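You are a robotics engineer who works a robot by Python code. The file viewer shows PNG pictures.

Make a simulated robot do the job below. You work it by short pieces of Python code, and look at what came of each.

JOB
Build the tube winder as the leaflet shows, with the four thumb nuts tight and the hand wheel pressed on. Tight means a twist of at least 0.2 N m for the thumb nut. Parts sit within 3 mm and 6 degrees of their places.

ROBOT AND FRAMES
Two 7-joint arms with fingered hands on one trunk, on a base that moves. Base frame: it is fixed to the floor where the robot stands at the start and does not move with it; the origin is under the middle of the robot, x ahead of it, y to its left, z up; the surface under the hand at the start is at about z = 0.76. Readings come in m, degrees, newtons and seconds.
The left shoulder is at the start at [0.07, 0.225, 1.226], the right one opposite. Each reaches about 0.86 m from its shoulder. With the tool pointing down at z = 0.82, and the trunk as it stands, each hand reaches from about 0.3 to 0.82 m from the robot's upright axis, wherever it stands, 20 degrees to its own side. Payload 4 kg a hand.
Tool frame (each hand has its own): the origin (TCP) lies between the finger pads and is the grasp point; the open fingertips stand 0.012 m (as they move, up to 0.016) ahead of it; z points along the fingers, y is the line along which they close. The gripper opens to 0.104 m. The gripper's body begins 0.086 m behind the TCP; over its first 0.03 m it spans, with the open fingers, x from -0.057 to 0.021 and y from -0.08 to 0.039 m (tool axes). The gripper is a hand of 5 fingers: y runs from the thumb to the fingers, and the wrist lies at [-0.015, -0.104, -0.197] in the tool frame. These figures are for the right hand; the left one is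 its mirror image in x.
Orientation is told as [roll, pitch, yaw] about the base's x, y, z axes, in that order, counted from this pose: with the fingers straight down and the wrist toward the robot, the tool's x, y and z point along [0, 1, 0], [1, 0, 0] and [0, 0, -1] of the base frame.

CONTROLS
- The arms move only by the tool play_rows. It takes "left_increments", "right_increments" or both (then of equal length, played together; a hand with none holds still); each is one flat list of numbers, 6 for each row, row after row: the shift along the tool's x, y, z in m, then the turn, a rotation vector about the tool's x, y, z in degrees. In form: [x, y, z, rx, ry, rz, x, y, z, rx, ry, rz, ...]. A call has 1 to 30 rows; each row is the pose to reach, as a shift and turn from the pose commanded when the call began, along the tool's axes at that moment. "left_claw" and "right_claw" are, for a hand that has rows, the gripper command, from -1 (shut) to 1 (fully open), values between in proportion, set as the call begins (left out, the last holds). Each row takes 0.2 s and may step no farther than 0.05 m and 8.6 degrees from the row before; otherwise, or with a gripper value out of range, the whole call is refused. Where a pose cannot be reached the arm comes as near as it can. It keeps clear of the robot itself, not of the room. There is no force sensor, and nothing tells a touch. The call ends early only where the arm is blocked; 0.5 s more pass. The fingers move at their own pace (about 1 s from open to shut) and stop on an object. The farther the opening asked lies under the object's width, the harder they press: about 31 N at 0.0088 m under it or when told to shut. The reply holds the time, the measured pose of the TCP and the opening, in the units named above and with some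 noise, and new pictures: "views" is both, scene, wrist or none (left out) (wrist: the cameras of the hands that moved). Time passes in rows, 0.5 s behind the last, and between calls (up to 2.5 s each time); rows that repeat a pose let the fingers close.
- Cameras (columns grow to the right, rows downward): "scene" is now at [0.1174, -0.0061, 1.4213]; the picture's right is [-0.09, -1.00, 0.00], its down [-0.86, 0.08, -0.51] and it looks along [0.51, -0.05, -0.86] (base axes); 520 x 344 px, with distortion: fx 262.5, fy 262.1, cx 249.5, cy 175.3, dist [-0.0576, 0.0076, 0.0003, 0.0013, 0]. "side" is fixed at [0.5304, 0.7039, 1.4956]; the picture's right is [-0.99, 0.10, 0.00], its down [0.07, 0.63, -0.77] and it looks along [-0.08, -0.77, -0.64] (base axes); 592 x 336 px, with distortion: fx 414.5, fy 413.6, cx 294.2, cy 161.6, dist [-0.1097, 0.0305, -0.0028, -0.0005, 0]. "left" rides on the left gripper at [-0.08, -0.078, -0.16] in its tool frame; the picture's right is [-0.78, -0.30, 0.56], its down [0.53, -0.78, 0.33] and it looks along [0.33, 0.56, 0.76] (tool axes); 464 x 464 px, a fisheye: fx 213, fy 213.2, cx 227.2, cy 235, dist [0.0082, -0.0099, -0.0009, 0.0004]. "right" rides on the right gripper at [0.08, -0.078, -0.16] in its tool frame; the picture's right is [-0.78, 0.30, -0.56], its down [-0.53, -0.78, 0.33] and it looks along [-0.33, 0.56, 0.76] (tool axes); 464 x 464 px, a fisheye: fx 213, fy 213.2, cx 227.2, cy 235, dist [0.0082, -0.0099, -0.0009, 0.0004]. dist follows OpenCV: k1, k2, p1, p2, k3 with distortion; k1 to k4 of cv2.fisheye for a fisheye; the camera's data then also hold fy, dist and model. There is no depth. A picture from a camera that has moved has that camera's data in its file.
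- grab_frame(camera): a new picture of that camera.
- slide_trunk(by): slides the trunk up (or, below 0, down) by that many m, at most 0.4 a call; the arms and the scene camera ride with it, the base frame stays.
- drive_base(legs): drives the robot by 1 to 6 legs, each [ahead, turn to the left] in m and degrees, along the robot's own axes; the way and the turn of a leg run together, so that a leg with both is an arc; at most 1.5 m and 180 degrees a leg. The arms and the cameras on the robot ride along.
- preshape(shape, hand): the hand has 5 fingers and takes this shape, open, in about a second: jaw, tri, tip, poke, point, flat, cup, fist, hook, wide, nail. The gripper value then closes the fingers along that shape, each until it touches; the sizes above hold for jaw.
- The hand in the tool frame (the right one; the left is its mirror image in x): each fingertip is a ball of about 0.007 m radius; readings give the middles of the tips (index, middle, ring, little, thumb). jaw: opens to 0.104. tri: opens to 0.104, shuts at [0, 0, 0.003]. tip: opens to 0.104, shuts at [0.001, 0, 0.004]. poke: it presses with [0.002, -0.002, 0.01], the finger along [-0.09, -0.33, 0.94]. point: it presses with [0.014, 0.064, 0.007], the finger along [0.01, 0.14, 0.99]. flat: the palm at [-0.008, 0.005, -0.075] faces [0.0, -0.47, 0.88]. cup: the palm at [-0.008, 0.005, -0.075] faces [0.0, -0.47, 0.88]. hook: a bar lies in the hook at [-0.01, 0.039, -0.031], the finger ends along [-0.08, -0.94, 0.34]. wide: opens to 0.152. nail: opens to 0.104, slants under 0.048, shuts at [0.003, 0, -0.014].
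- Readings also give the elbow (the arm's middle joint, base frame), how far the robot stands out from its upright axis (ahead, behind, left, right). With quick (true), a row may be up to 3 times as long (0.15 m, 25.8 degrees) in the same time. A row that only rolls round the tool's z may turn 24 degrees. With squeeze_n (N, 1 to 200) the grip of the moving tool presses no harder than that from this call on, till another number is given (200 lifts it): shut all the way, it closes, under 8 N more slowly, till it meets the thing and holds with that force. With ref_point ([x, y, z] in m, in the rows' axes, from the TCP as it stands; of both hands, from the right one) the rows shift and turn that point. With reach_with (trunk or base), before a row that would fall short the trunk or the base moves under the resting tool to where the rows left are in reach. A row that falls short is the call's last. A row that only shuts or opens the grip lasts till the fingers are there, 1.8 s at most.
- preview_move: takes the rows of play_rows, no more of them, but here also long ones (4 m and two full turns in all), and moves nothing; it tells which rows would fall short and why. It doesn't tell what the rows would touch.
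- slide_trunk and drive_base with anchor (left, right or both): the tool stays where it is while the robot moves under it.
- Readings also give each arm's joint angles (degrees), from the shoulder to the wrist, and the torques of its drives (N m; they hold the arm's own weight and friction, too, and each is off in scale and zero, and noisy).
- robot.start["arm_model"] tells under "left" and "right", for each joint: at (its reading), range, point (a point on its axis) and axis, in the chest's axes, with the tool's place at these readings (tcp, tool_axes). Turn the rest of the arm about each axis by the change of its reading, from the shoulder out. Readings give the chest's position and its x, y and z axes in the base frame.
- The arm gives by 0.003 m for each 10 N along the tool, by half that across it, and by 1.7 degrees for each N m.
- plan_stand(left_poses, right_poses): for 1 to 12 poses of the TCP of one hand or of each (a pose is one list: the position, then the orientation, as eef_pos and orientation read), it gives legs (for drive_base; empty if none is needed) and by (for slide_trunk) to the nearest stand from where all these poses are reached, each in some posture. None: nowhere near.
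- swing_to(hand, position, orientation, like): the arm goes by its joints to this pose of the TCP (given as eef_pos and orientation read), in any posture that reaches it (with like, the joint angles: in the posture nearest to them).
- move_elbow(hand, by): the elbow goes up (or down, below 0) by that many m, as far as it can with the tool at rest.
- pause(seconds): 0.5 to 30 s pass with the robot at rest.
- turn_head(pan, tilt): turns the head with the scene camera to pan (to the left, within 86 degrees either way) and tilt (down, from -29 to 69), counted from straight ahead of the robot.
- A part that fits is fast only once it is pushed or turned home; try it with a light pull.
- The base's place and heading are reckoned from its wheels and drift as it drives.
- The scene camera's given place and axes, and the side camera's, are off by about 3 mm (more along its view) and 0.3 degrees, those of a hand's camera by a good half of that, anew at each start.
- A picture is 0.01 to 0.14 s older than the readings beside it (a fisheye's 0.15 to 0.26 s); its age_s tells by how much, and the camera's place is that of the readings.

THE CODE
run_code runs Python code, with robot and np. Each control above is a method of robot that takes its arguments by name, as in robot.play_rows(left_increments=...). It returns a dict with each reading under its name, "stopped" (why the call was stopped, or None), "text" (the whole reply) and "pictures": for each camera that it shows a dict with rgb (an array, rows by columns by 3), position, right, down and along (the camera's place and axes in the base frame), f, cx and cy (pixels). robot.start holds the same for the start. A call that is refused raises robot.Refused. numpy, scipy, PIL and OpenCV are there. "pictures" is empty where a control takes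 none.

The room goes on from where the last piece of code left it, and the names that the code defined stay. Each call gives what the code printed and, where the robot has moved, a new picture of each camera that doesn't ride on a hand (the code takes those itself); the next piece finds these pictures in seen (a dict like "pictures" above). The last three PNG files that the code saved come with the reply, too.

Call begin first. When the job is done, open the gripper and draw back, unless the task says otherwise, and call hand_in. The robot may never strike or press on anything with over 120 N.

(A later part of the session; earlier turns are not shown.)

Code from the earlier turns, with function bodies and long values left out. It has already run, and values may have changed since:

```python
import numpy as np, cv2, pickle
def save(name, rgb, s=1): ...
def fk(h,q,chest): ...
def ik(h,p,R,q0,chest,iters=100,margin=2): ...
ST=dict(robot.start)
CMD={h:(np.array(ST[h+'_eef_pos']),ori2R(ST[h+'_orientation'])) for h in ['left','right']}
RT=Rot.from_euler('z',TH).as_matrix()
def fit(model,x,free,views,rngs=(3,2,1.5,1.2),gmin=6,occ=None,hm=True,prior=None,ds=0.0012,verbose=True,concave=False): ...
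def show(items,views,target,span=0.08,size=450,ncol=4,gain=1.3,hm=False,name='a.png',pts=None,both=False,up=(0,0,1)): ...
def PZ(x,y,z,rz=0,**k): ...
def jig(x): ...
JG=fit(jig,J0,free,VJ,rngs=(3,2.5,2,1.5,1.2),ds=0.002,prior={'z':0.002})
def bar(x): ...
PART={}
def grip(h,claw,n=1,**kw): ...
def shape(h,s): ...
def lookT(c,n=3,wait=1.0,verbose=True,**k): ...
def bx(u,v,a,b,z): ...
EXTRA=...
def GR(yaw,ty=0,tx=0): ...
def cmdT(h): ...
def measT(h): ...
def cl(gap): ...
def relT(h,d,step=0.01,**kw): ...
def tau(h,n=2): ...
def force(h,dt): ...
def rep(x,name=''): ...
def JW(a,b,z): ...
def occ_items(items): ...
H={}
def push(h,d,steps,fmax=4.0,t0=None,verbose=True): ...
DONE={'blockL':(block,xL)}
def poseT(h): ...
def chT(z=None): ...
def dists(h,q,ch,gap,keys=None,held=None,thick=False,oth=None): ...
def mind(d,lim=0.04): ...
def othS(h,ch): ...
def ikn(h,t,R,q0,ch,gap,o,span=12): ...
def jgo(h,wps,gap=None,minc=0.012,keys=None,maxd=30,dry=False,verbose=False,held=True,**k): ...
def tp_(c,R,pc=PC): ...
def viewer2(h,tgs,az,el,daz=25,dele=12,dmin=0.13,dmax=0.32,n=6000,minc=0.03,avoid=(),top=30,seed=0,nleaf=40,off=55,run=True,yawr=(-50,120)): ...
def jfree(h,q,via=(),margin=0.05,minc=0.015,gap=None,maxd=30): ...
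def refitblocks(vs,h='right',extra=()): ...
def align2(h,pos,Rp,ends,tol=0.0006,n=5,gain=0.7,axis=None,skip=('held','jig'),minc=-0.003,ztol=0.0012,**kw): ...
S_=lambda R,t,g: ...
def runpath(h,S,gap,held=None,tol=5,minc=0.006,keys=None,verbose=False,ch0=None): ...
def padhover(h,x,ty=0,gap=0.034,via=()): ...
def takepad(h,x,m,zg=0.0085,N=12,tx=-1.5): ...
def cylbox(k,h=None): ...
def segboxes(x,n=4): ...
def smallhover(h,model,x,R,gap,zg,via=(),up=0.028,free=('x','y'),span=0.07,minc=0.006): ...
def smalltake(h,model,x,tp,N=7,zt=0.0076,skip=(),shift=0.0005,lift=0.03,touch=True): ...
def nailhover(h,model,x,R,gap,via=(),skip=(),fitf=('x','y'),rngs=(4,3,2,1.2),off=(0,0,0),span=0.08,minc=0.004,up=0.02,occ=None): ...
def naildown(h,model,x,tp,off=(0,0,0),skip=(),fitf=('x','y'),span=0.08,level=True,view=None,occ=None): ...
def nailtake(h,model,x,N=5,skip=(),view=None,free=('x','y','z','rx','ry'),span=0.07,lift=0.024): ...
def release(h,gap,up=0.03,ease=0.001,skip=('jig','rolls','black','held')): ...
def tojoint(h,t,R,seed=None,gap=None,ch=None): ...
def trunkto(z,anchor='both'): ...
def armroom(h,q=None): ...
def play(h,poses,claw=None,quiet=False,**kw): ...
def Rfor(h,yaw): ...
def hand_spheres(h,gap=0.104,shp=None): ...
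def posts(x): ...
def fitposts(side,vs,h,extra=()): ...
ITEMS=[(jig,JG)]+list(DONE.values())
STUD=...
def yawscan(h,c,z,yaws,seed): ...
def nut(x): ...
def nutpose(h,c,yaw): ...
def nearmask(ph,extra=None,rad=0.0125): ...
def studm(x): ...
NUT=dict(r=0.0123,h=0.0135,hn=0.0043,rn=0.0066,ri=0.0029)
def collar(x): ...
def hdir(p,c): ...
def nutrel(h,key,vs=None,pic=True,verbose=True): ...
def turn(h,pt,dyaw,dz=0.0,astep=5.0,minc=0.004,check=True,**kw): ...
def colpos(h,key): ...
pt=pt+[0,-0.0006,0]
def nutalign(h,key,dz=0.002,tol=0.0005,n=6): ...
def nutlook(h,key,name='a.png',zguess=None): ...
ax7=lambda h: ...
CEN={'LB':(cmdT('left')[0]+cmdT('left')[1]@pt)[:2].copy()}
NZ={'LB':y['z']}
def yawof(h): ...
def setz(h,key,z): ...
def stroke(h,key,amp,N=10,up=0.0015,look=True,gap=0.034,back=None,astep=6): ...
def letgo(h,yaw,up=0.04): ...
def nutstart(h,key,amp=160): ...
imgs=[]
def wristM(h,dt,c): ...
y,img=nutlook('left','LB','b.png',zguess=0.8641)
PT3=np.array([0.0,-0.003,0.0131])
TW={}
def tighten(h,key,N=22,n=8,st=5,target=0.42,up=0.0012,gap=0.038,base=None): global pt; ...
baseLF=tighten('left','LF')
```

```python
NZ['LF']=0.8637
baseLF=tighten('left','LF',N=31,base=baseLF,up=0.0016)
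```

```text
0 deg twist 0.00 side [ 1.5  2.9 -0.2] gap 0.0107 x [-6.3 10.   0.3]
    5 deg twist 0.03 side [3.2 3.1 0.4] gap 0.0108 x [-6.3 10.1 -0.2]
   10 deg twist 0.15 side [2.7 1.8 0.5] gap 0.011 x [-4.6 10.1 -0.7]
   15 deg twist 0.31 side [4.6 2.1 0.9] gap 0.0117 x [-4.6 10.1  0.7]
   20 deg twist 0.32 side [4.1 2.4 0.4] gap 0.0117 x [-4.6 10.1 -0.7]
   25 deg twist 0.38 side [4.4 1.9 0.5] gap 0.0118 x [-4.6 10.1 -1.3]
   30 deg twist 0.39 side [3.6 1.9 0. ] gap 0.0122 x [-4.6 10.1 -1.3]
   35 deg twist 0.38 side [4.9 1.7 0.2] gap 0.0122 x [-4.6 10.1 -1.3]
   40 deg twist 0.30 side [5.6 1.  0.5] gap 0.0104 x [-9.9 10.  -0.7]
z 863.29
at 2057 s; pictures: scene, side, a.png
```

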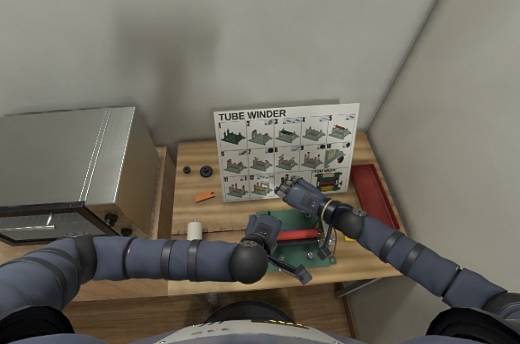

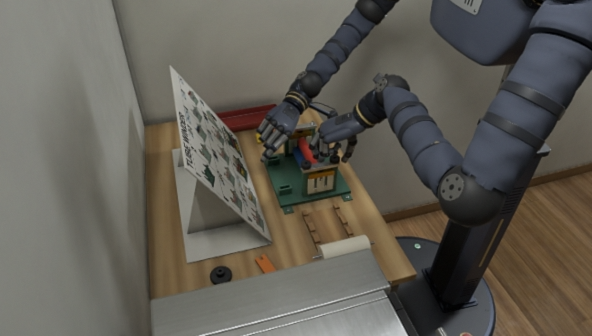

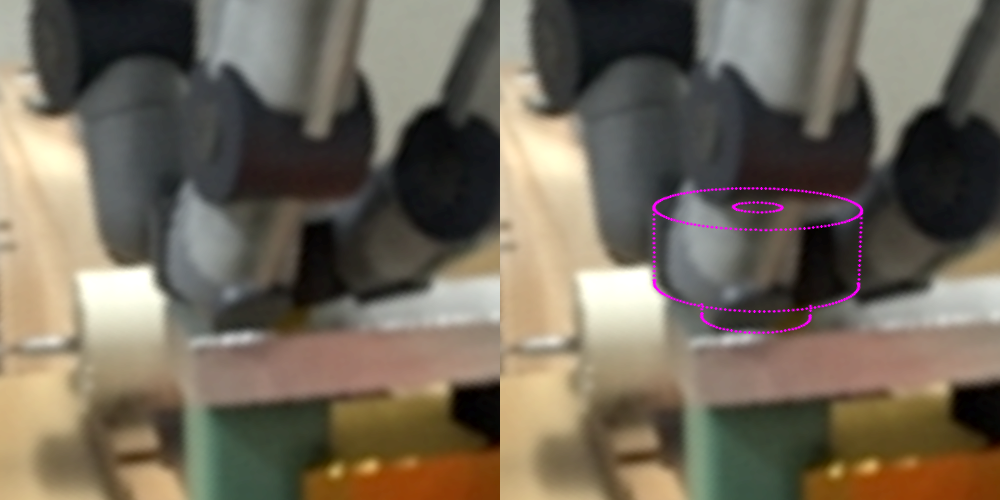

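```python
def tight_loop(h,key,base=None,maxp=8,goal=0.33,**k):
    for i in range(maxp):
        base=tighten(h,key,N=31,base=base,up=0.0016,**k)
        if np.sort(TW[key][-1])[-2:].mean()>goal: break
    return base
relT('left',[0,0,0.035],minc=-0.01,skip=('jig',),quiet=True)
NZ['LB']=0.8638
baseLB=tight_loop('left','LB')
print(TW)
```

```text
0 deg twist -0.03 side [ 0.8  3.  -0.5] gap 0.01 x [-8.8 12.2 -3.6]
    5 deg twist 0.01 side [ 2.   4.8 -0.7] gap 0.0088 x [-10.4   8.1   1.1]
   10 deg twist 0.11 side [ 2.2  4.5 -0.7] gap 0.0086 x [-10.6   8.1   0.4]
   15 deg twist 0.03 side [ 1.1  3.5 -1. ] gap 0.0081 x [-9.8  8.1  0.4]
   20 deg twist 0.00 side [ 2.7  3.1 -0.4] gap 0.008 x [-9.7  7.3 -0.4]
   25 deg twist -0.05 side [ 3.6  4.9 -1.1] gap 0.0083 x [-9.7  8.   0. ]
   30 deg twist -0.05 side [ 3.   5.9 -2. ] gap 0.0083 x [-9.7  7.8 -0.4]
   35 deg twist -0.14 side [ 4.9  7.2 -2.5] gap 0.0083 x [-9.7  7.8 -0.4]
   40 deg twist -0.12 side [ 3.9  6.9 -2.9] gap 0.0075 x [-9.4  4.9  0.1]
z 863.65
    0 deg twist -0.05 side [3.3 1.8 1. ] gap 0.0108 x [-10.3   9.8   0.1]
    5 deg twist 0.02 side [3.7 2.2 0.9] gap 0.0102 x [-12.4  10.1  -3.3]
   10 deg twist 0.12 side [6.4 5.2 0.8] gap 0.0103 x [-8.3  7.8 -2.3]
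   15 deg twist 0.02 side [7.8 5.5 0.8] gap 0.0107 x [-7.   9.9 -1.2]
   20 deg twist 0.13 side [9.  5.6 0.8] gap 0.0103 x [-8.5  9.9  0.4]
   25 deg twist 0.11 side [7.7 5.2 0.1] gap 0.0098 x [-8.5  9.9  0.4]
   30 deg twist 0.06 side [ 8.   6.5 -0.9] gap 0.0099 x [-7.3  9.9  0.1]
   35 deg twist 0.01 side [10.   5.5 -0.4] gap 0.0101 x [-8.7  9.9  0.1]
   40 deg twist 0.00 side [10.2  5.6 -1. ] gap 0.0101 x [-7.7  9.9  0.1]
z 863.46
    0 deg twist -0.06 side [-1.9 -0.3 -0.8] gap 0.0093 x [-6.4  5.2  0.2]
    5 deg twist 0.08 side [ 0.2 -2.1  0.8] gap 0.008 x [-13.    8.1   0.2]
   10 deg twist 0.15 side [ 0.4 -3.4  1.5] gap 0.0073 x [-12.1   9.   -1.5]
   15 deg twist 0.09 side [ 0.9 -1.3  0.9] gap 0.0074 x [-12.3   9.6  -1.8]
   20 deg twist 0.22 side [ 0.6 -3.   1.5] gap 0.0075 x [-10.6   9.6  -1.8]
   25 deg twist 0.17 side [ 0.2 -1.4  0.7] gap 0.0074 x [-9.4  9.6  0.4]
   30 deg twist 0.10 side [-0.3  0.4 -0.3] gap 0.0082 x [-5.8  9.1  2.5]
   35 deg twist 0.06 side [ 1.7  1.3 -0.3] gap 0.0076 x [-9.7  8.6  1.2]
   40 deg twist 0.05 side [-0.4  0.9 -0.5] gap 0.0076 x [-9.7  7.8  0.6]
z 863.86
    0 deg twist 0.12 side [-0.8 -3.2  0.6] gap 0.0083 x [-10.1   5.5  -4.1]
    5 deg twist 0.17 side [-2.2 -5.5  0.9] gap 0.0081 x [-11.2   7.2  -3.2]
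   10 deg twist 0.29 side [-0.7 -3.8  1.2] gap 0.0082 x [-10.1   7.6  -3.2]
   15 deg twist 0.20 side [-1.5 -1.5  0.1] gap 0.0086 x [-10.2   9.2   3. ]
   20 deg twist 0.21 side [ 1.8 -1.5  1.3] gap 0.0093 x [-9.5 10.   1.4]
   25 deg twist 0.13 side [ 1.1  0.8 -0. ] gap 0.0092 x [-9.5 10.3  0.6]
   30 deg twist 0.16 side [-1.2 -0.5 -0.1] gap 0.0091 x [-8.4 11.   0. ]
   35 deg twist -0.05 side [ 0.7  8.1 -3.9] gap 0.0065 x [-7.5  7.8 12. ]
   40 deg twist -0.17 side [-3.3 15.3 -7.9] gap 0.0 x [-9.4  7.6  7.6]
z 863.68
    0 deg twist 0.06 side [ 1.5  3.1 -0.2] gap 0.01 x [-8.2  9.2 -1.2]
    5 deg twist 0.17 side [ 1.4  2.7 -0.3] gap 0.0105 x [-5.8  9.2 -1.9]
   10 deg twist 0.26 side [2.2 1.8 0.2] gap 0.0086 x [-8.8  7.9  9.4]
   15 deg twist 0.15 side [-1.9 -1.7  0. ] gap 0.0083 x [-7.4  8.1  4. ]
   20 deg twist 0.05 side [-3.7 -3.3  0.3] gap 0.0092 x [-8.7  9.3  1.8]
   25 deg twist 0.01 side [-5.2 -1.8 -0.6] gap 0.0087 x [-8.9 10.6 -1.4]
   30 deg twist 0.09 side [-6.6 -2.3 -0.3] gap 0.0067 x [-9.5  9.2 -2.8]
   35 deg twist -0.14 side [-4.  13.5 -7.3] gap 0.0 x [-10.1   6.8   1.8]
   40 deg twist -0.15 side [-4.1 14.1 -7.5] gap 0.0 x [-10.1   6.8   1.9]
z 863.71
    0 deg twist 0.02 side [-2.  -1.  -0.6] gap 0.0071 x [-10.2   8.6   0.5]
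    5 deg twist -0.02 side [-1.3 -2.5  0.3] gap 0.0073 x [-8.6  8.7  0.2]
   10 deg twist 0.06 side [-2.7 -2.5 -0.1] gap 0.0074 x [-8.7 10.7 -0.6]
   15 deg twist 0.14 side [-6.4 -4.6 -0.3] gap 0.0062 x [-10.7   6.7  -3.1]
   20 deg twist 0.19 side [-6.7 -5.3  0.3] gap 0.006 x [-10.9   6.7  -3.1]
   25 deg twist 0.25 side [-5.7 -2.  -0.6] gap 0.006 x [-9.6  8.1 -1.3]
   30 deg twist 0.26 side [-8.5 -1.2 -1.4] gap 0.0053 x [-9.6  7.1 -3.7]
   35 deg twist 0.11 side [-7.   1.8 -2.3] gap 0.0052 x [-9.6  7.1 -1.7]
   40 deg twist -0.00 side [-2.5  2.8 -1.8] gap 0.0061 x [-11.   10.7   0.5]
z 863.72
    0 deg twist 0.15 side [ 1.2 -2.2  1.2] gap 0.0087 x [-9.8  9.5 -2.3]
    5 deg twist 0.18 side [ 0.4 -2.3  1. ] gap 0.008 x [-9.8  7.1 -2. ]
   10 deg twist 0.26 side [ 0.5 -0.9  0.5] gap 0.0083 x [-8.1  9.2 -1.7]
   15 deg twist 0.39 side [-0.7 -1.3  0.3] gap 0.007 x [-10.    6.1  -2.9]
   20 deg twist 0.20 side [5.7 3.9 0.3] gap 0.0081 x [-6.3 10.9  1.4]
   25 deg twist 0.29 side [ 4.9  3.6 -0.2] gap 0.0075 x [-10.6   9.5  -0.9]
   30 deg twist -0.20 side [ 8.4  9.  -2.1] gap 0.0063 x [-8.5  8.3 -1.3]
   35 deg twist -0.26 side [10.6  9.6 -2.4] gap 0.0064 x [-8.9  8.3 -1.6]
   40 deg twist -0.16 side [12.1  8.5 -2.1] gap 0.0063 x [-9.1  8.3 -2.4]
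z 863.54
{'LF': [array([0.05, 0.04, 0.1 , 0.16, 0.09, 0.17, 0.23, 0.23, 0.23]), array([0.  , 0.03, 0.15, 0.31, 0.32, 0.38, 0.39, 0.38, 0.3 ])], 'LB': [array([-0.03,  0.01,  0.11,  0.03,  0.  , -0.05, -0.05, -0.14, -0.12]), array([-0.05,  0.02,  0.12,  0.02,  0.13,  0.11,  0.06,  0.01,  0.  ]), array([-0.06,  0.08,  0.15,  0.09,  0.22,  0.17,  0.1 ,  0.06,  0.05]), array([ 0.12,  0.17,  0.29,  0.2 ,  0.21,  0.13,  0.16, -0.05, -0.17]), array([ 0.06,  0.17,  0.26,  0.15,  0.05,  0.01,  0.09, -0.14, -0.15]), array([ 0.02, -0.02,  0.06,  0.14,  0.19,  0.25,  0.26,  0.11, -0.  ]), array([ 0.15,  0.18,  0.26,  0.39,  0.2 ,  0.29, -0.2 , -0.26, -0.16])]}
at 2237 s; pictures: scene, side, a.png
```

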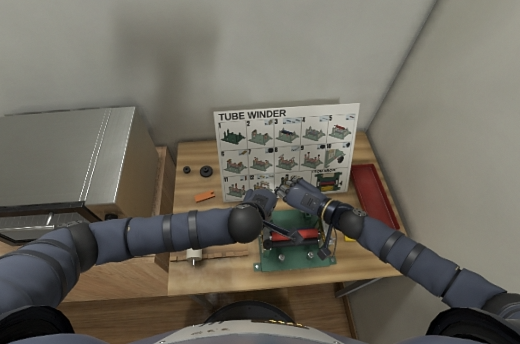

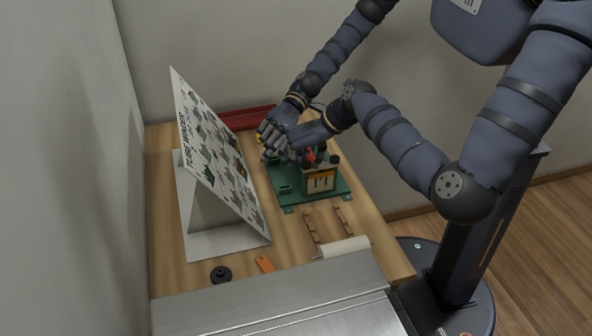

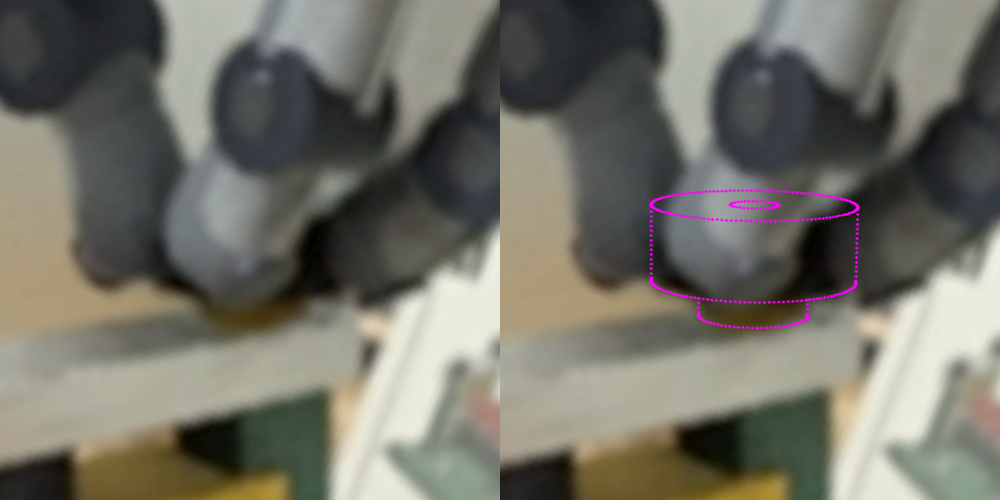

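```python
def tighten(h,key,N=26,n=7,st=4,target=0.45,up=-0.001,gap=0.038,base=None,pic=True):
    global pt
    ptk=pt; pt=PT3
    try:
        grip(h,cl(gap),1,quiet=True); t,R=cmdT(h); c=t+R@pt
        if np.hypot(*(c[:2]-CEN[key]))>0.004: relT(h,np.r_[CEN[key]-c[:2],0],minc=0.004,quiet=True)
        setz(h,key,NZ[key]+up); cz=np.r_[STUD[key][:2],NZ[key]+0.009]
        if base is None:
            turn(h,pt,4); turn(h,pt,-4); base=[tau(h,3)]
            for i in range(n): turn(h,pt,-st); base.append(tau(h,2))
            turn(h,pt,n*st+4,astep=8); turn(h,pt,-4)
        grip(h,-1,1,squeeze_n=6,quiet=True); grip(h,-1,2,squeeze_n=N,quiet=True); out=[]; k=0; g0=ST[h+'_finger_gap']
        for i in range(n+1):
            if i: turn(h,pt,-st); k=i
            M,F=wristM(h,tau(h,2)-base[i],cz); Fh=force(h,np.array(ST[h+'_joint torques'])-base[i]); s=''
            if np.hypot(*Fh[:2])>2.5:
                s='(was %.2f %s)'%(-M,np.round(Fh,1)); play(h,[(CMD[h][0]-RT@np.r_[np.clip(Fh[:2]*0.00022,-0.0015,0.0015),0],CMD[h][1])],quiet=True)
                dt=tau(h,2)-base[i]; M,F=wristM(h,dt,cz); Fh=force(h,dt)
            out.append(-M); tp=np.array(ST[h+'_fingertips'])[[0,1,4]]
            print('  %3d deg twist %.2f F'%(i*st,-M),np.round(Fh,1),'gap',ST[h+'_finger_gap'],'x',np.round(tp[:,0]*1000,1),'z',np.round(tp[:,2]*1000,1),s)
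            if i and (-M>target or ST[h+'_finger_gap']<g0-0.005): break
        if pic: y,img=nutlook(h,key,'a.png',NZ[key])
        grip(h,cl(gap),2,quiet=True); setz(h,key,NZ[key]+up); turn(h,pt,k*st+4,astep=8); turn(h,pt,-4)
        TW.setdefault(key,[]).append(np.round(out,2)); return base
    finally: pt=ptk
NZ['LB']=0.8637
baseLB=tighten('left','LB')
```

```text
0 deg twist -0.15 F [-0.   5.1  3.5] gap 0.0096 x [-2.1 10.   1.9] z [3.6 5.2 3.2] (was 0.01 [ 0.4 -3.2  1.6])
    4 deg twist 0.11 F [-0.3  2.6 -2.3] gap 0.0087 x [-9.7  7.8  0.5] z [4.2 5.2 3.1] (was 0.08 [ 0.3  4.  -0.2])
    8 deg twist 0.09 F [ 0.3  0.5 -3. ] gap 0.0089 x [-9.4  9.  -1. ] z [3.8 4.3 2.9] (was 0.10 [ 1.   4.1 -0.5])
   12 deg twist 0.22 F [ 0.8  0.3 -1. ] gap 0.0094 x [-9.6  8.1 -1.4] z [3.7 4.2 3.4] (was 0.22 [ 0.5  2.6 -1.1])
   16 deg twist 0.25 F [0.9 0.6 0.9] gap 0.0099 x [-9.6  8.1 -1.4] z [3.7 4.2 3.4] 
   20 deg twist 0.40 F [0.6 0.9 0.6] gap 0.01 x [-9.1  8.1 -1.6] z [4.7 4.2 3.7] (was 0.38 [0.5 2.7 0.2])
   24 deg twist 0.35 F [ 1.2 -1.  -1.7] gap 0.01 x [-9.1  8.1 -3.4] z [4.7 4.2 3.4] (was 0.36 [ 0.4  3.4 -0.4])
   28 deg twist 0.35 F [ 1.7  1.7 -0.7] gap 0.0089 x [-11.6  10.1  -2.9] z [3.9 3.9 3.3] (was 0.26 [ 2.9  2.  -0.9])
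at 2284 s; pictures: scene, side, a.png
```

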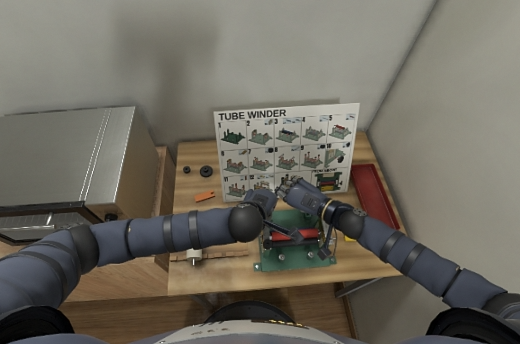

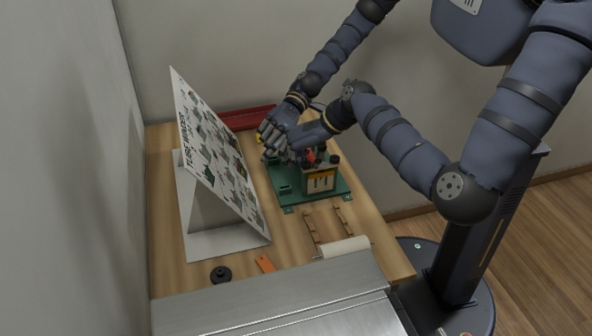

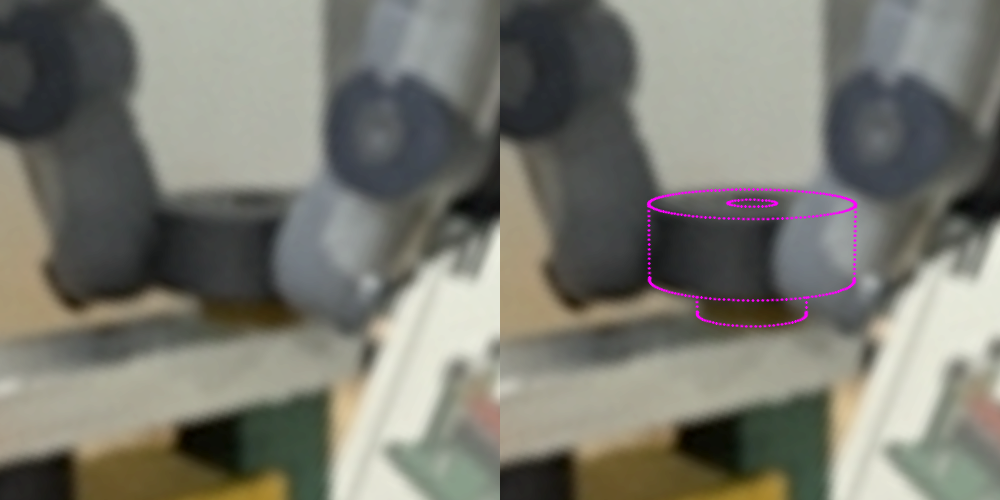

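```python
relT('left',[0,0,0.035],minc=-0.01,skip=('jig',),quiet=True)
baseLF=tighten('left','LF',N=28,n=8)
```

```text
0 deg twist 0.02 F [ 0.2 -1.7  1.3] gap 0.009 x [-11.5   7.5  -0.4] z [3.  2.5 3.4] (was 0.00 [2.8 0.1 0.7])
    4 deg twist 0.06 F [-0.8 -2.9 -0.1] gap 0.009 x [-7.7  8.6 -0.6] z [4.  2.2 3.2] (was 0.07 [-0.8 -3.  -0.6])
    8 deg twist 0.19 F [-1.4 -0.9  0.3] gap 0.0088 x [-9.   8.2  2. ] z [5.1 2.6 2.7] (was 0.15 [ 0.9 -3.7  0. ])
   12 deg twist 0.20 F [-1.  -2.1 -0.6] gap 0.0091 x [-7.9  8.7  2.6] z [4.9 4.1 3.7] (was 0.18 [3.6 1.9 2.4])
   16 deg twist 0.23 F [-2.3 -0.1  2.3] gap 0.0095 x [-8.2  8.7  1.1] z [5.3 3.6 2.8] 
   20 deg twist 0.37 F [-1.8 -3.3  1.6] gap 0.0072 x [-13.2   5.6  -0.1] z [4.1 3.7 3.1] (was 0.35 [-6.2 -3.   1.2])
   24 deg twist 0.19 F [ 1.6 -0.9  2.1] gap 0.0089 x [-9.3  9.9  0.1] z [3.7 4.7 3. ] 
   28 deg twist 0.28 F [ 0.3 -0.4  2.8] gap 0.0101 x [-8.4  9.7  0.1] z [3.5 4.4 3.1] 
   32 deg twist 0.07 F [-6.7 12.4  1.8] gap 0.0 x [-9.7  6.5  8.9] z [ 4.2  6.3 -2.6] (was 0.09 [-7.6 12.1 -1. ])
at 2340 s; pictures: scene, side, a.png
```

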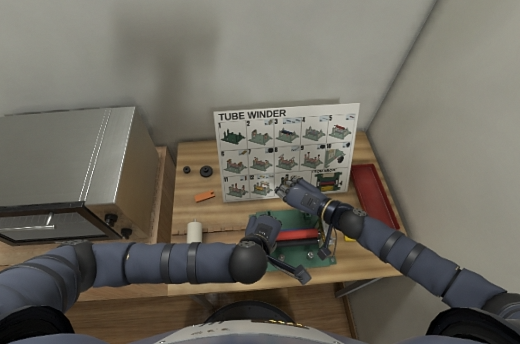

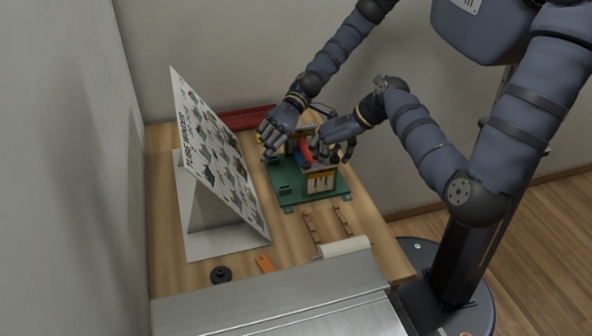

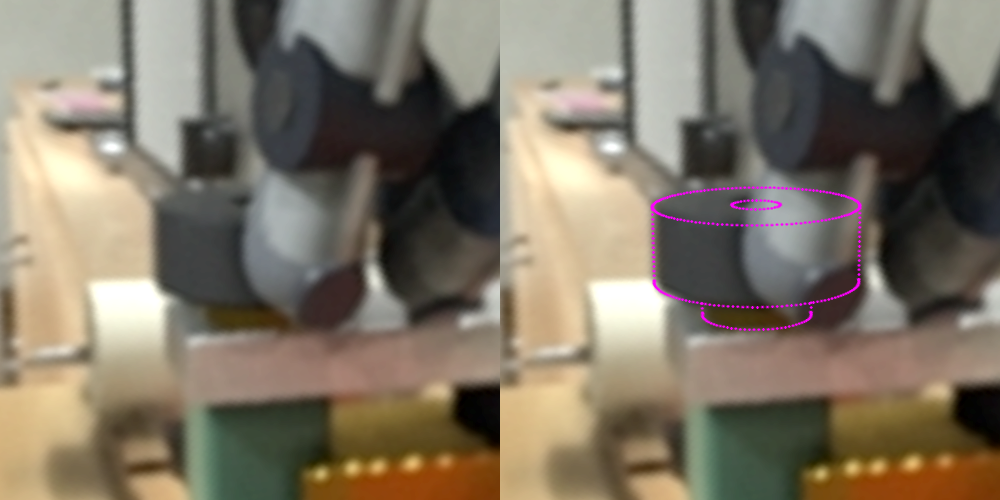

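```python
relT('left',[0,0,0.04],minc=-0.01,skip=('jig',),quiet=True)
t,R=cmdT('left'); jgo('left',[tp_([0.38,0.0,0.95],GR(-50))],minc=0.01)
print(ST['chest position'],poseT('right'),np.round((measT('right')[0]-cmdT('right')[0])*1000,1))
pv=lookT('right')
for k in ('LF','LB'):
    y=fit(nut,PZ(STUD[k][0],STUD[k][1],0.8637,**NUT),['x','y','z'],[pv],rngs=(2,1.5,1.2),ds=0.0007,occ=occ_items(ITEMS),prior={'x':0.0005,'y':0.0005}); DONE['nut'+k]=(nut,y)
yb=fit(bar,DONE['barL'][1],['z','ry','rx'],[pv],rngs=(2,1.5,1.2),occ=occ_items([DONE['nutLF'],DONE['nutLB']])); rep(yb); rep(DONE['barL'][1])
ITEMS=[(jig,JG)]+list(DONE.values())
show([DONE['nutLF'],DONE['nutLB'],(bar,yb)],[pv],JW(0,JG['pv'],0.86),0.12,700,2,gain=1.4,both=True)
n=PART['nut4'][1]; S=hand_spheres('right',0.036,'tip'); ch=chT()
for ty in (-10,-18):
  for yaw in (-40,-25,-10,5):
    t,R=tp_([n['x'],n['y'],0.7698],GR(yaw,ty)); q,e=ik('right',t,R,[-28,15,5,100,-5,-40,19],ch,margin=6)
    for _ in range(4): q,e=ikn('right',t,R,q,ch,0.036,othS('right',ch))
    print(ty,yaw,round(e,4),np.round(q),mind({k:v for k,v in dists('right',q,ch,0.036).items() if k not in('table','nut4')},0.04))
```

```text
path clearance mm {'jig': (29, 0)}
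  end q [ 44.  48. -85. 130.  23. -58.  44.] elbow [0.29  0.397 1.181] ik 0.0
left at [0.38  0.    0.954] [  0.  -0. -50.] q [42.0, 47.6, -82.7, 129.9, 23.0, -59.2, 42.8] chest 1.3494 {}
[0.0263, -0.0353, 1.3494] (array([ 0.495, -0.185,  0.863]), array([-36.1, -27.2,  72.7])) [ 0.3  0.2 -0.2]
loc right 77 med 0.051 d [-0.05  0.25 -0.76] [-0.01  0.04  0.03] tool-cmd(T) mm [ 0.67  1.11 -0.31] [-0.03  0.02  0.05]
fit n 227 med 0.24 x=342.69(0.13) y=-113.83(0.42) z=863.96(0.11)
fit n 243 med 0.28 x=414.20(0.31) y=-113.11(0.38) z=863.73(0.11)
fit n 232 med 0.24 z=856.31(0.07) ry=-0.38(0.16) rx=1.78(0.41)
 at [ 378.41 -113.23  856.31] rpy [ 0.98 -0.24  0.36]
 at [ 378.41 -113.23  856.42] rpy [ 1.05 -0.1   0.36]
-10 -40 0.0 [-23.  10.  18.  99. -10. -49.  28.] {'rwall': 6}
-10 -25 0.0001 [-28.  21.  12.  99.   2. -41.  21.] {'rwall': 5}
-10 -10 0.0002 [-27.  15.  22.  97.  24. -39. -18.] {'rwall': 5}
-10 5 0.0002 [-31.  28.  14.  95.  42. -32. -29.] {'rwall': 9}
-18 -40 0.0 [-20.   6.  17.  98. -21. -53.  27.] {'rwall': 12}
-18 -25 0.0001 [-26.  15.  12.  99. -11. -45.  21.] {'rwall': 12}
-18 -10 0.0002 [-31.  26.   7.  99.  -0. -36.  14.] {'rwall': 13}
-18 5 0.0001 [-31.  21.  16.  97.  28. -32. -29.] {'rwall': 17}
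at 2344 s; pictures: scene, side, a.png
```

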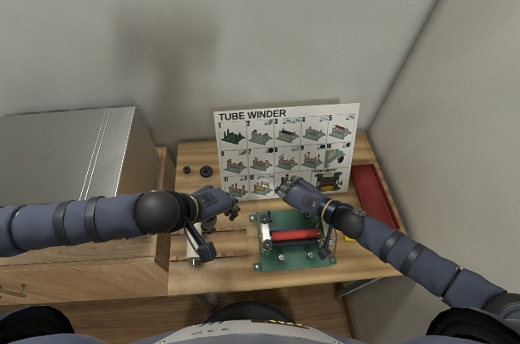

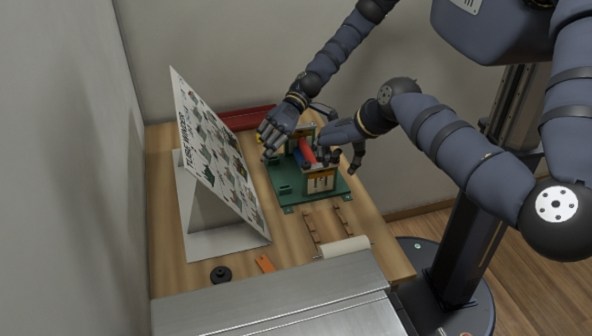

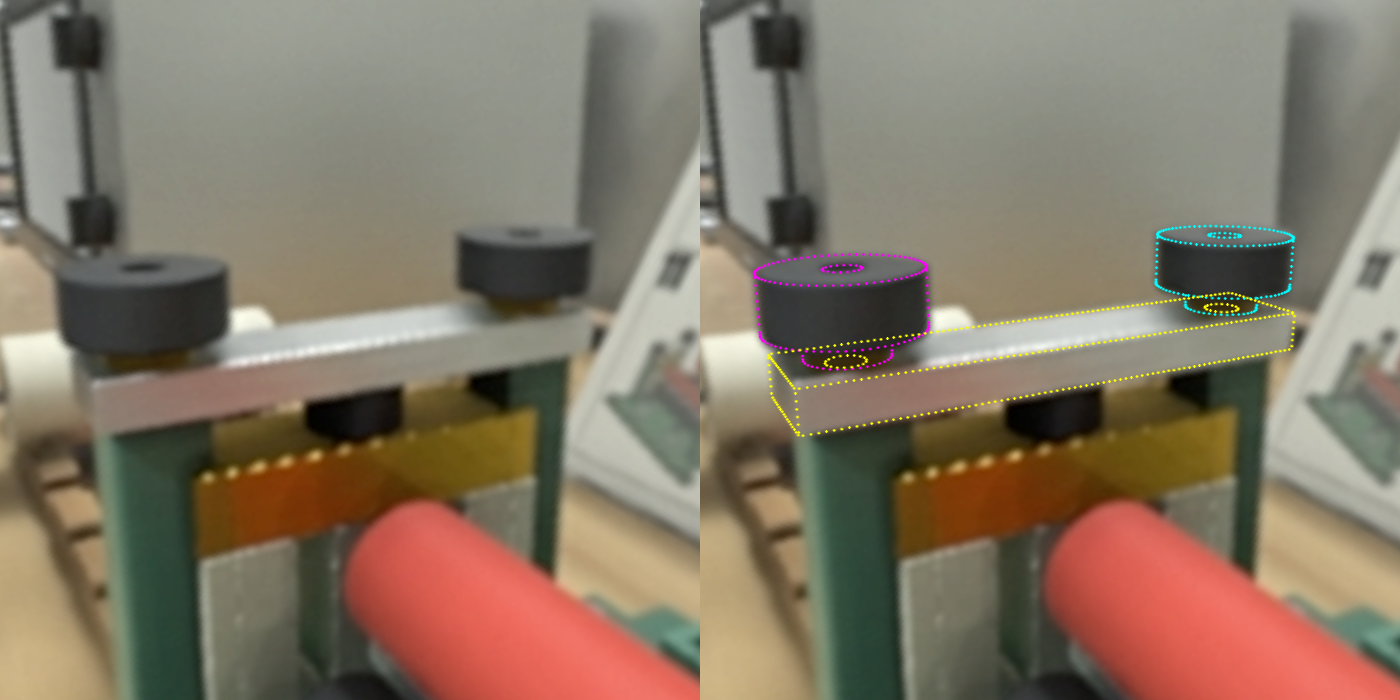

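```python
xn=PZ(n['x'],n['y'],0.761,**NUT); Rn=GR(5,-22)
q=tojoint('right',*tp_([0.31,-0.49,0.88],Rn),seed=[-31,21,16,110,28,-45,-29]); jfree('right',q)
xn,tp,p=smallhover('right',nut,xn,Rn,0.036,0.0088,minc=0.008); print(armroom('right'))
```

```text
right ik 0.0002 [-34.  17.  21. 121.  18. -50. -24.] {}
path clearance mm {'jig': (33, 0)}
right at [ 0.31  -0.489  0.883] [-22.   0.   5.] q [-34.6, 18.0, 20.9, 120.9, 18.2, -49.9, -22.1] chest 1.3494 {}
path clearance mm {'rwall': (21, 2), 'table': (29, 3), 'nut4': (23, 3)}
  end q [-32.  19.  18. 104.  20. -35. -26.] elbow [-0.091 -0.367  1.076] ik 0.0
right at [ 0.301 -0.514  0.801] [-22.   0.   5.] q [-32.7, 19.3, 17.6, 103.8, 20.4, -34.8, -25.5] chest 1.3492 {'rwall': 19, 'table': 30, 'nut4': 23}
loc right 42 med 0.036 d [0.69 1.64 0.75] [ 0.09 -0.02  0.07] tool-cmd(T) mm [1.05 0.96 0.84] [-0.02  0.06  0.12]
[[ 326.2 -511.8  797.9]
 [ 275.6 -515.8  797.9]]
fit n 122 med 0.12 x=301.84(0.15) y=-509.36(0.17)
0.09965018317431378
at 2351 s; pictures: scene, side, a.png
```

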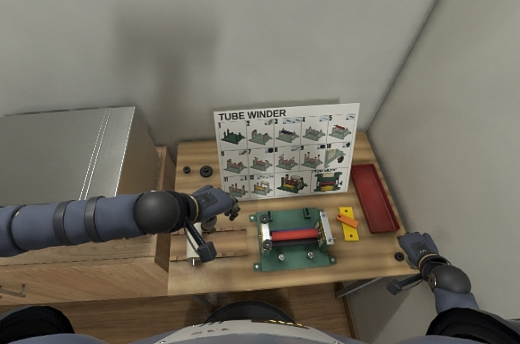

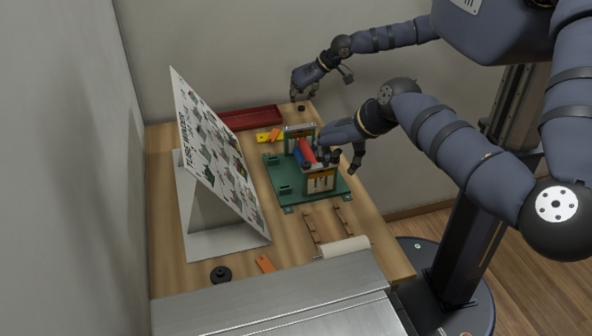

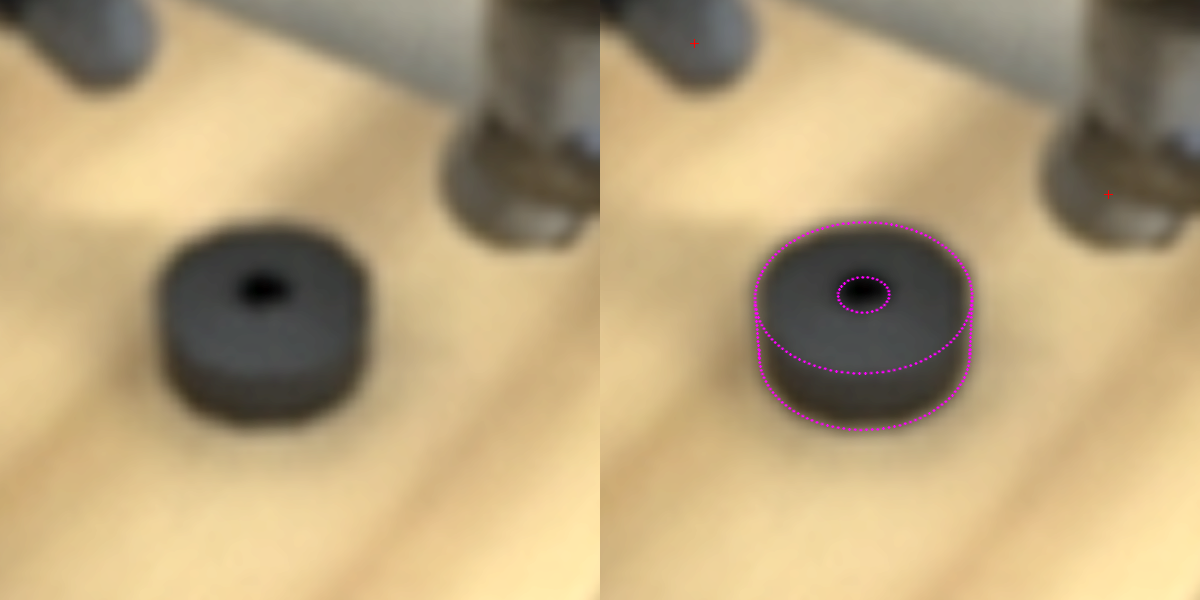

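```python
y=smalltake('right',nut,xn,tp,N=7,zt=0.0090,skip=('nut4',),touch=False,shift=0.0015); EXTRA.pop('nut4'); print(H['right'][2])
```

```text
loc right 37 med 0.034 d [0.22 0.94 1.13] [ 0.05 -0.02  0.05] tool-cmd(T) mm [1.32 2.3  1.11] [-0.06  0.09 -0.03]
fit n 92 med 0.17 x=301.81(0.21) y=-508.76(0.21)
miss [-0.3 -0.7 -0.3] [[ 328.9 -506.   773.3]
 [ 278.3 -509.8  773.3]]
right pos [ 0.3855 -0.4514  0.7726] ori [-22.    0.   14.7] err mm [ 0.2  0.3 -0.3] deg [-0.   0.1  0.1] gap 0.0199 q [-30.5, 18.0, 15.6, 98.5, 18.9, -31.0, -26.3] elb [-0.0177, -0.3744, 1.0689] t 2355.6
loc right 37 med 0.038 d [0.71 0.8  0.29] [-0.03  0.02  0.05] tool-cmd(T) mm [1.56 1.83 1.36] [-0.04  0.12  0.07]
fit n 59 med 0.14 x=303.77(0.33) y=-509.29(0.27)
[[ 320.5 -507.5  771.3]
 [ 285.6 -510.4  770.9]]
loc right 45 med 0.036 d [0.28 0.48 0.15] [0.05 0.06 0.01] tool-cmd(T) mm [0.39 1.49 0.65] [-0.04  0.1   0.06]
gap 0.0199
(array([ 0.0032, -0.0009,  0.013 ]), array([[-0.0823,  0.9233, -0.3751],
       [ 0.9961,  0.0883, -0.0012],
       [ 0.032 , -0.3737, -0.927 ]]))
at 2359 s; pictures: scene, side, a.png
```

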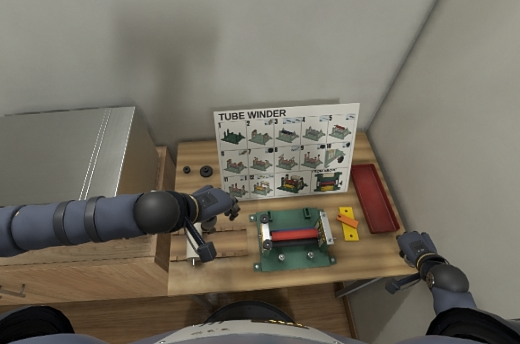

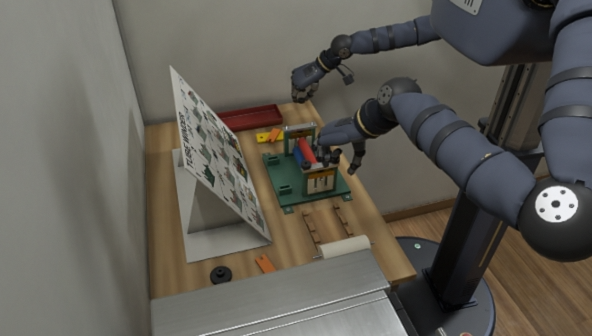

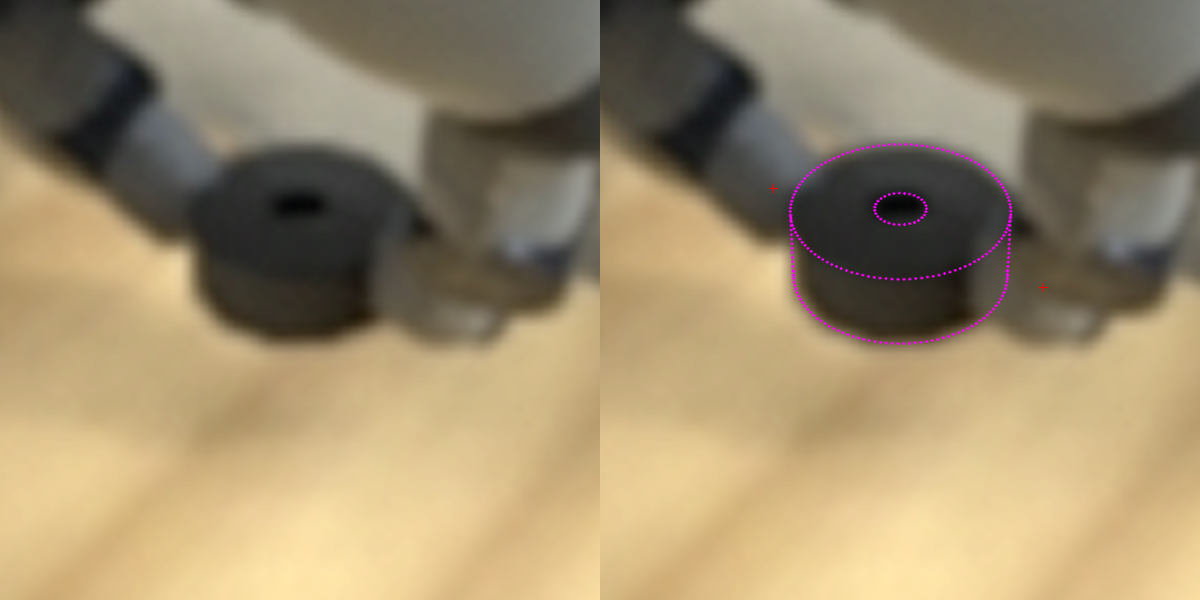

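```python
c=STUD['RF']+[0,0,0.015]
jgo('right',[nutpose('right',[0.31,-0.48,0.88],10)[0],nutpose('right',c+[0,-0.05,0.035],25)[0],nutpose('right',c+[0,0,0.03],30)[0],nutpose('right',c,30)[0]],step=0.03,astep=8,minc=0.008)
ptR=np.array([0.0005,-0.001,0.0131])
av=[(STUD['RF']-[0,0,0.01]-GR(a)@ptR,GR(a)) for a in (175,140,105,70,15,40)]+[nutpose('right',STUD['RF']-[0,0,0.006],30)[0]]
q=viewer2('left',[STUD['RF']+[0,0,-0.004],STUD['RF']+[0,0,0.006]],80,10,daz=25,dele=8,dmax=0.30,avoid=av,n=14000,minc=0.025)
d,vs=nutrel('right','RF')
```

```text
path clearance mm {'rwall': (26, 0), 'table': (29, 0), 'jig': (15, 12)}
  end q [-31.  13.  -8. 132.   3. -57. -26.] elbow [-0.083 -0.329  1.062] ik 0.0
right at [ 0.342 -0.279  0.902] [-22.    0.1  30. ] q [-30.8, 12.8, -7.5, 131.4, 2.4, -56.8, -27.0] chest 1.3486 {'jig': 14}
viewer d 0.136 az 71 el 15 at [ 0.501 -0.31   0.88 ] [  31.  -37. -105.] [ 46.  -2. -94.  48.  15.  23.  10.]
path clearance mm {'jig': (20, 16)}
left at [ 0.501 -0.31   0.88 ] [  31.4  -37.1 -105.1] q [44.9, -1.7, -91.3, 47.9, 10.1, 22.9, 12.6] chest 1.3485 {'jig': 20}
  sideways mm [-1.85  0.61] cross 0.98 nut-stud [ 0.09  2.1  15.06] pred [ 0.3  1.  15.4] bar [-0.4 -0.7] stud [0.3 0. ]
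at 2367 s; pictures: scene, side, a.png
```

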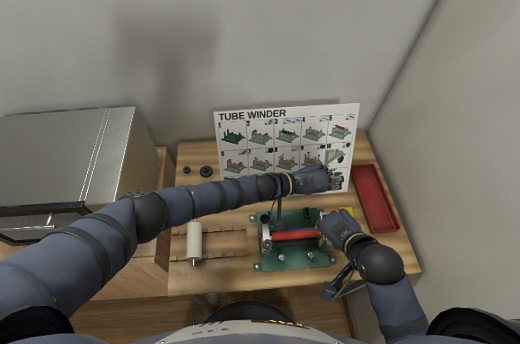

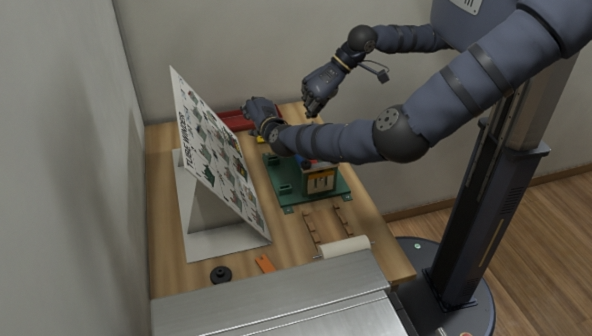

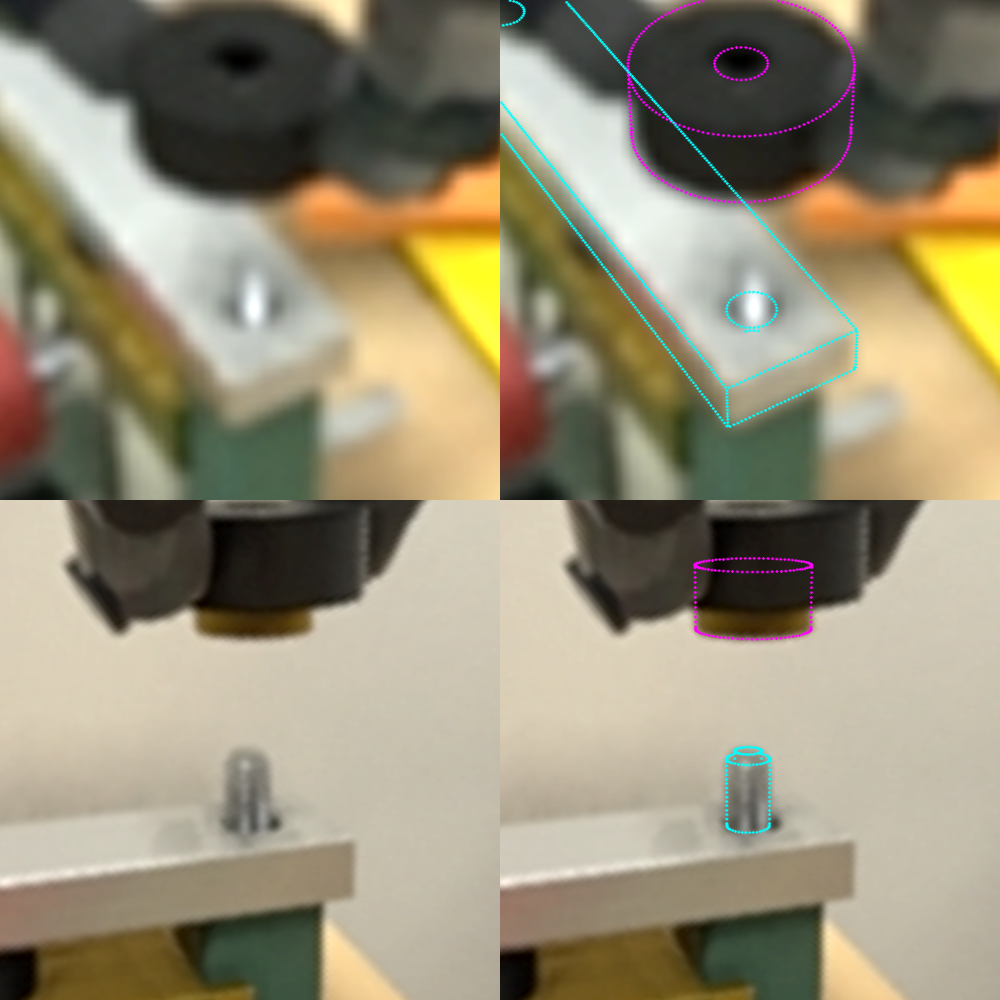

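```python
ptL=pt.copy()
def nutdrop(h,key):
    global pt
    pt=H[h][2][0].copy(); ok=nutalign(h,key); assert ok
    t0=tau(h,2); ok,tot=push(h,[0,0,-1],[0.001,0.001,0.001,0.0015,0.0015,0.001,0.001,0.0007,0.0007,0.0007,0.0007],fmax=2.3,t0=t0)
    y,img=nutlook(h,key,'a.png'); rep(y); NZ[key]=y['z']; return y
y=nutdrop('right','RF')
```

```text
sideways mm [-1.85  0.63] cross 0.98 nut-stud [ 0.06  2.11 15.1 ] pred [ 0.3  1.  15.4] bar [-0.4 -0.7] stud [0.3 0. ]
  sideways mm [-0.75  0.36] cross 0.98 nut-stud [-0.07  0.91  1.7 ] pred [ 0.6 -1.1  2.5] bar [-0.2 -1.2] stud [ 0.4 -0. ]
  sideways mm [-0.48 -0.03] cross 0.98 nut-stud [0.19 0.45 1.97] pred [ 0.8 -1.2  2.4] bar [-0.2 -1.1] stud [ 0.4 -0. ]
  1.0 mm F [-1.2 -0.4  1.1] lag [ 0.7 -0.  -0.8] gap 0.018
  2.0 mm F [-0.1 -0.2 -0.9] lag [ 0.5 -1.1  0. ] gap 0.018
  3.0 mm F [-0.7 -0.2  0.9] lag [-0.3  0.7 -1.6] gap 0.018
  4.5 mm F [-0.6 -0.3  0.5] lag [1.6 0.1 1. ] gap 0.018
  6.0 mm F [-1.4 -1.  -0.5] lag [ 0.6 -0.2  0. ] gap 0.0178
  7.0 mm F [-1.1 -1.4  0.5] lag [1.1 2.  0.4] gap 0.0178
  8.0 mm F [-2.9 -0.8  0.8] lag [0.9 2.1 1.3] gap 0.0178
  8.7 mm F [-3.1 -0.6 -1.5] lag [0.7 2.4 1.5] gap 0.0178
  9.4 mm F [-1.3 -0.2 -3.7] lag [0.8 0.8 2.5] gap 0.0178
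 at [ 342.34 -280.86  867.66] rpy [ 2.51 -1.39 -0.03]
at 2382 s; pictures: scene, side, a.png
```

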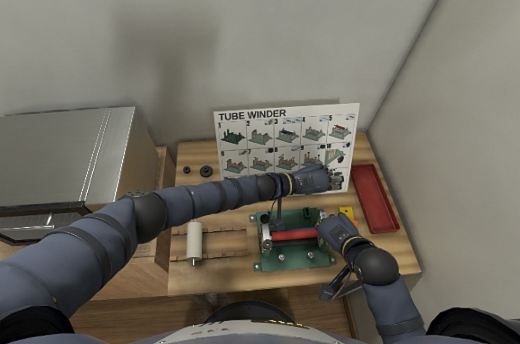

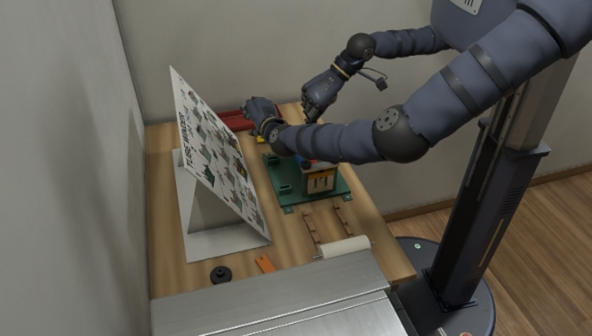

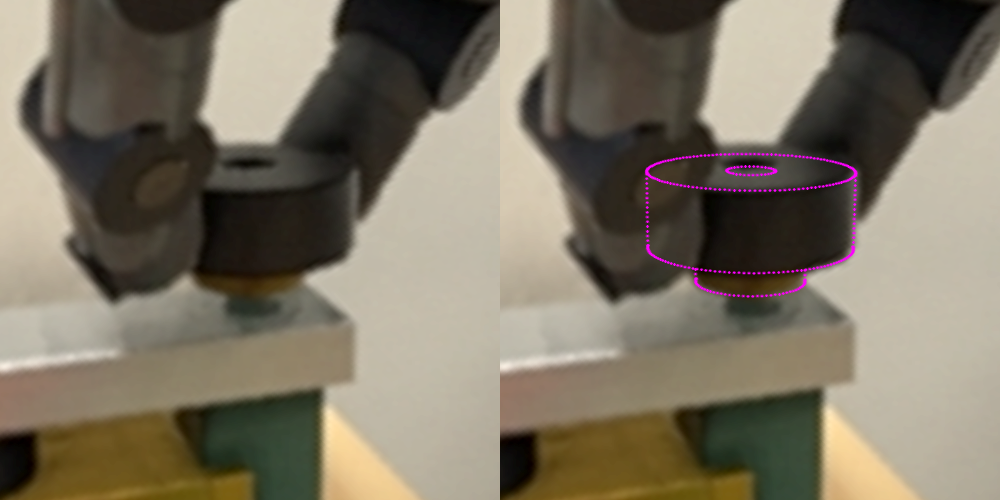

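```python
release('right',0.036,0.03,ease=0.0015)
ptR=np.array([0.0005,-0.0015,0.0131]); pt=ptR
CEN['RF']=STUD['RF'][:2]-[0.0006,0.0011]; CEN['RB']=STUD['RB'][:2]-[0.0006,0.0011]
c=np.r_[CEN['RF'],0.895]; R=GR(20,0,-1.2); jgo('right',[(c-R@pt,R)],minc=0.005)
for i in range(5):
    turn('right',pt,30,astep=8); q=np.array(ST['right_joint angles']); print(round(yawof('right')),np.round(q),mind(dists('right',q,chT(),0.036,oth=othS('right',chT())),0.06))
for i in range(3):
    turn('right',pt,-50,astep=8); q=np.array(ST['right_joint angles']); print(round(yawof('right')),np.round(q),mind(dists('right',q,chT(),0.036,oth=othS('right',chT())),0.06))
y,img=nutlook('right','RF',zguess=0.868); rep(y); NZ['RF']=y['z']
```

```text
path clearance mm {'jig': (30, 4)}
  end q [-26.  15.   3. 130.  26. -66. -19.] elbow [-0.06  -0.342  1.053] ik 0.0
right at [ 0.343 -0.282  0.908] [ 0.  -1.2 20. ] q [-26.3, 15.8, 2.0, 129.5, 26.2, -65.5, -17.4] chest 1.3502 {}
50 [-20.  33.  -2. 122.  53. -66. -39.] {'jig': 31, 'black': 60, 'arm': 50}
80 [ -7.  41. -12. 114.  71. -76. -64.] {'rwall': 34, 'jig': 30, 'arm': 45}
110 [  7.  41. -22. 105.  78. -92. -86.] {'rwall': 32, 'jig': 31, 'arm': 54}
140 [  21.   41.  -39.   99.   81. -103. -106.] {'rwall': 30, 'jig': 30}
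170 [  38.   42.  -64.   97.   84. -106. -124.] {'rwall': 26, 'jig': 30, 'arm': 55}
STOPPED: stopped in row 7 (right hand): the arm was blocked; the commanded pose is now the measured one ['stopped in row 7 (right hand): the arm was blocked; the commanded pose is now the measured one']
right pos [ 0.3819 -0.2041  0.9098] ori [  0.6  -1.3 137.7] err mm [-3.5 15.9  1.7] deg [-0.3  0.5  8.2] gap 0.0356 q [31.0, 50.1, -56.8, 101.2, 92.1, -83.2, -95.2] elb [0.2625, -0.4839, 1.1635] t 2395.6
  guard: arm clearance -2 -> 9 elbow by -0.02
Traceback (most recent call last):
  File "code312", line 8, in <module>
    turn('right',pt,-50,astep=8); q=np.array(ST['right_joint angles']); print(round(yawof('right')),np.round(q),mind(dists('right',q,chT(),0.036,oth=othS('right',chT())),0.06))
    ~~~~^^^^^^^^^^^^^^^^^^^^^^^^
  File "code291", line 7, in turn
    r=play(h,P[i:i+30],quiet=True,**kw)
  File "code248", line 15, in play
    if armroom(h)<0.008: raise RuntimeError('arm too near')
                         ^^^^^^^^^^^^^^^^^^^^^^^^^^^^^^^^^^
RuntimeError: arm too near
at 2397 s; pictures: scene, side
```

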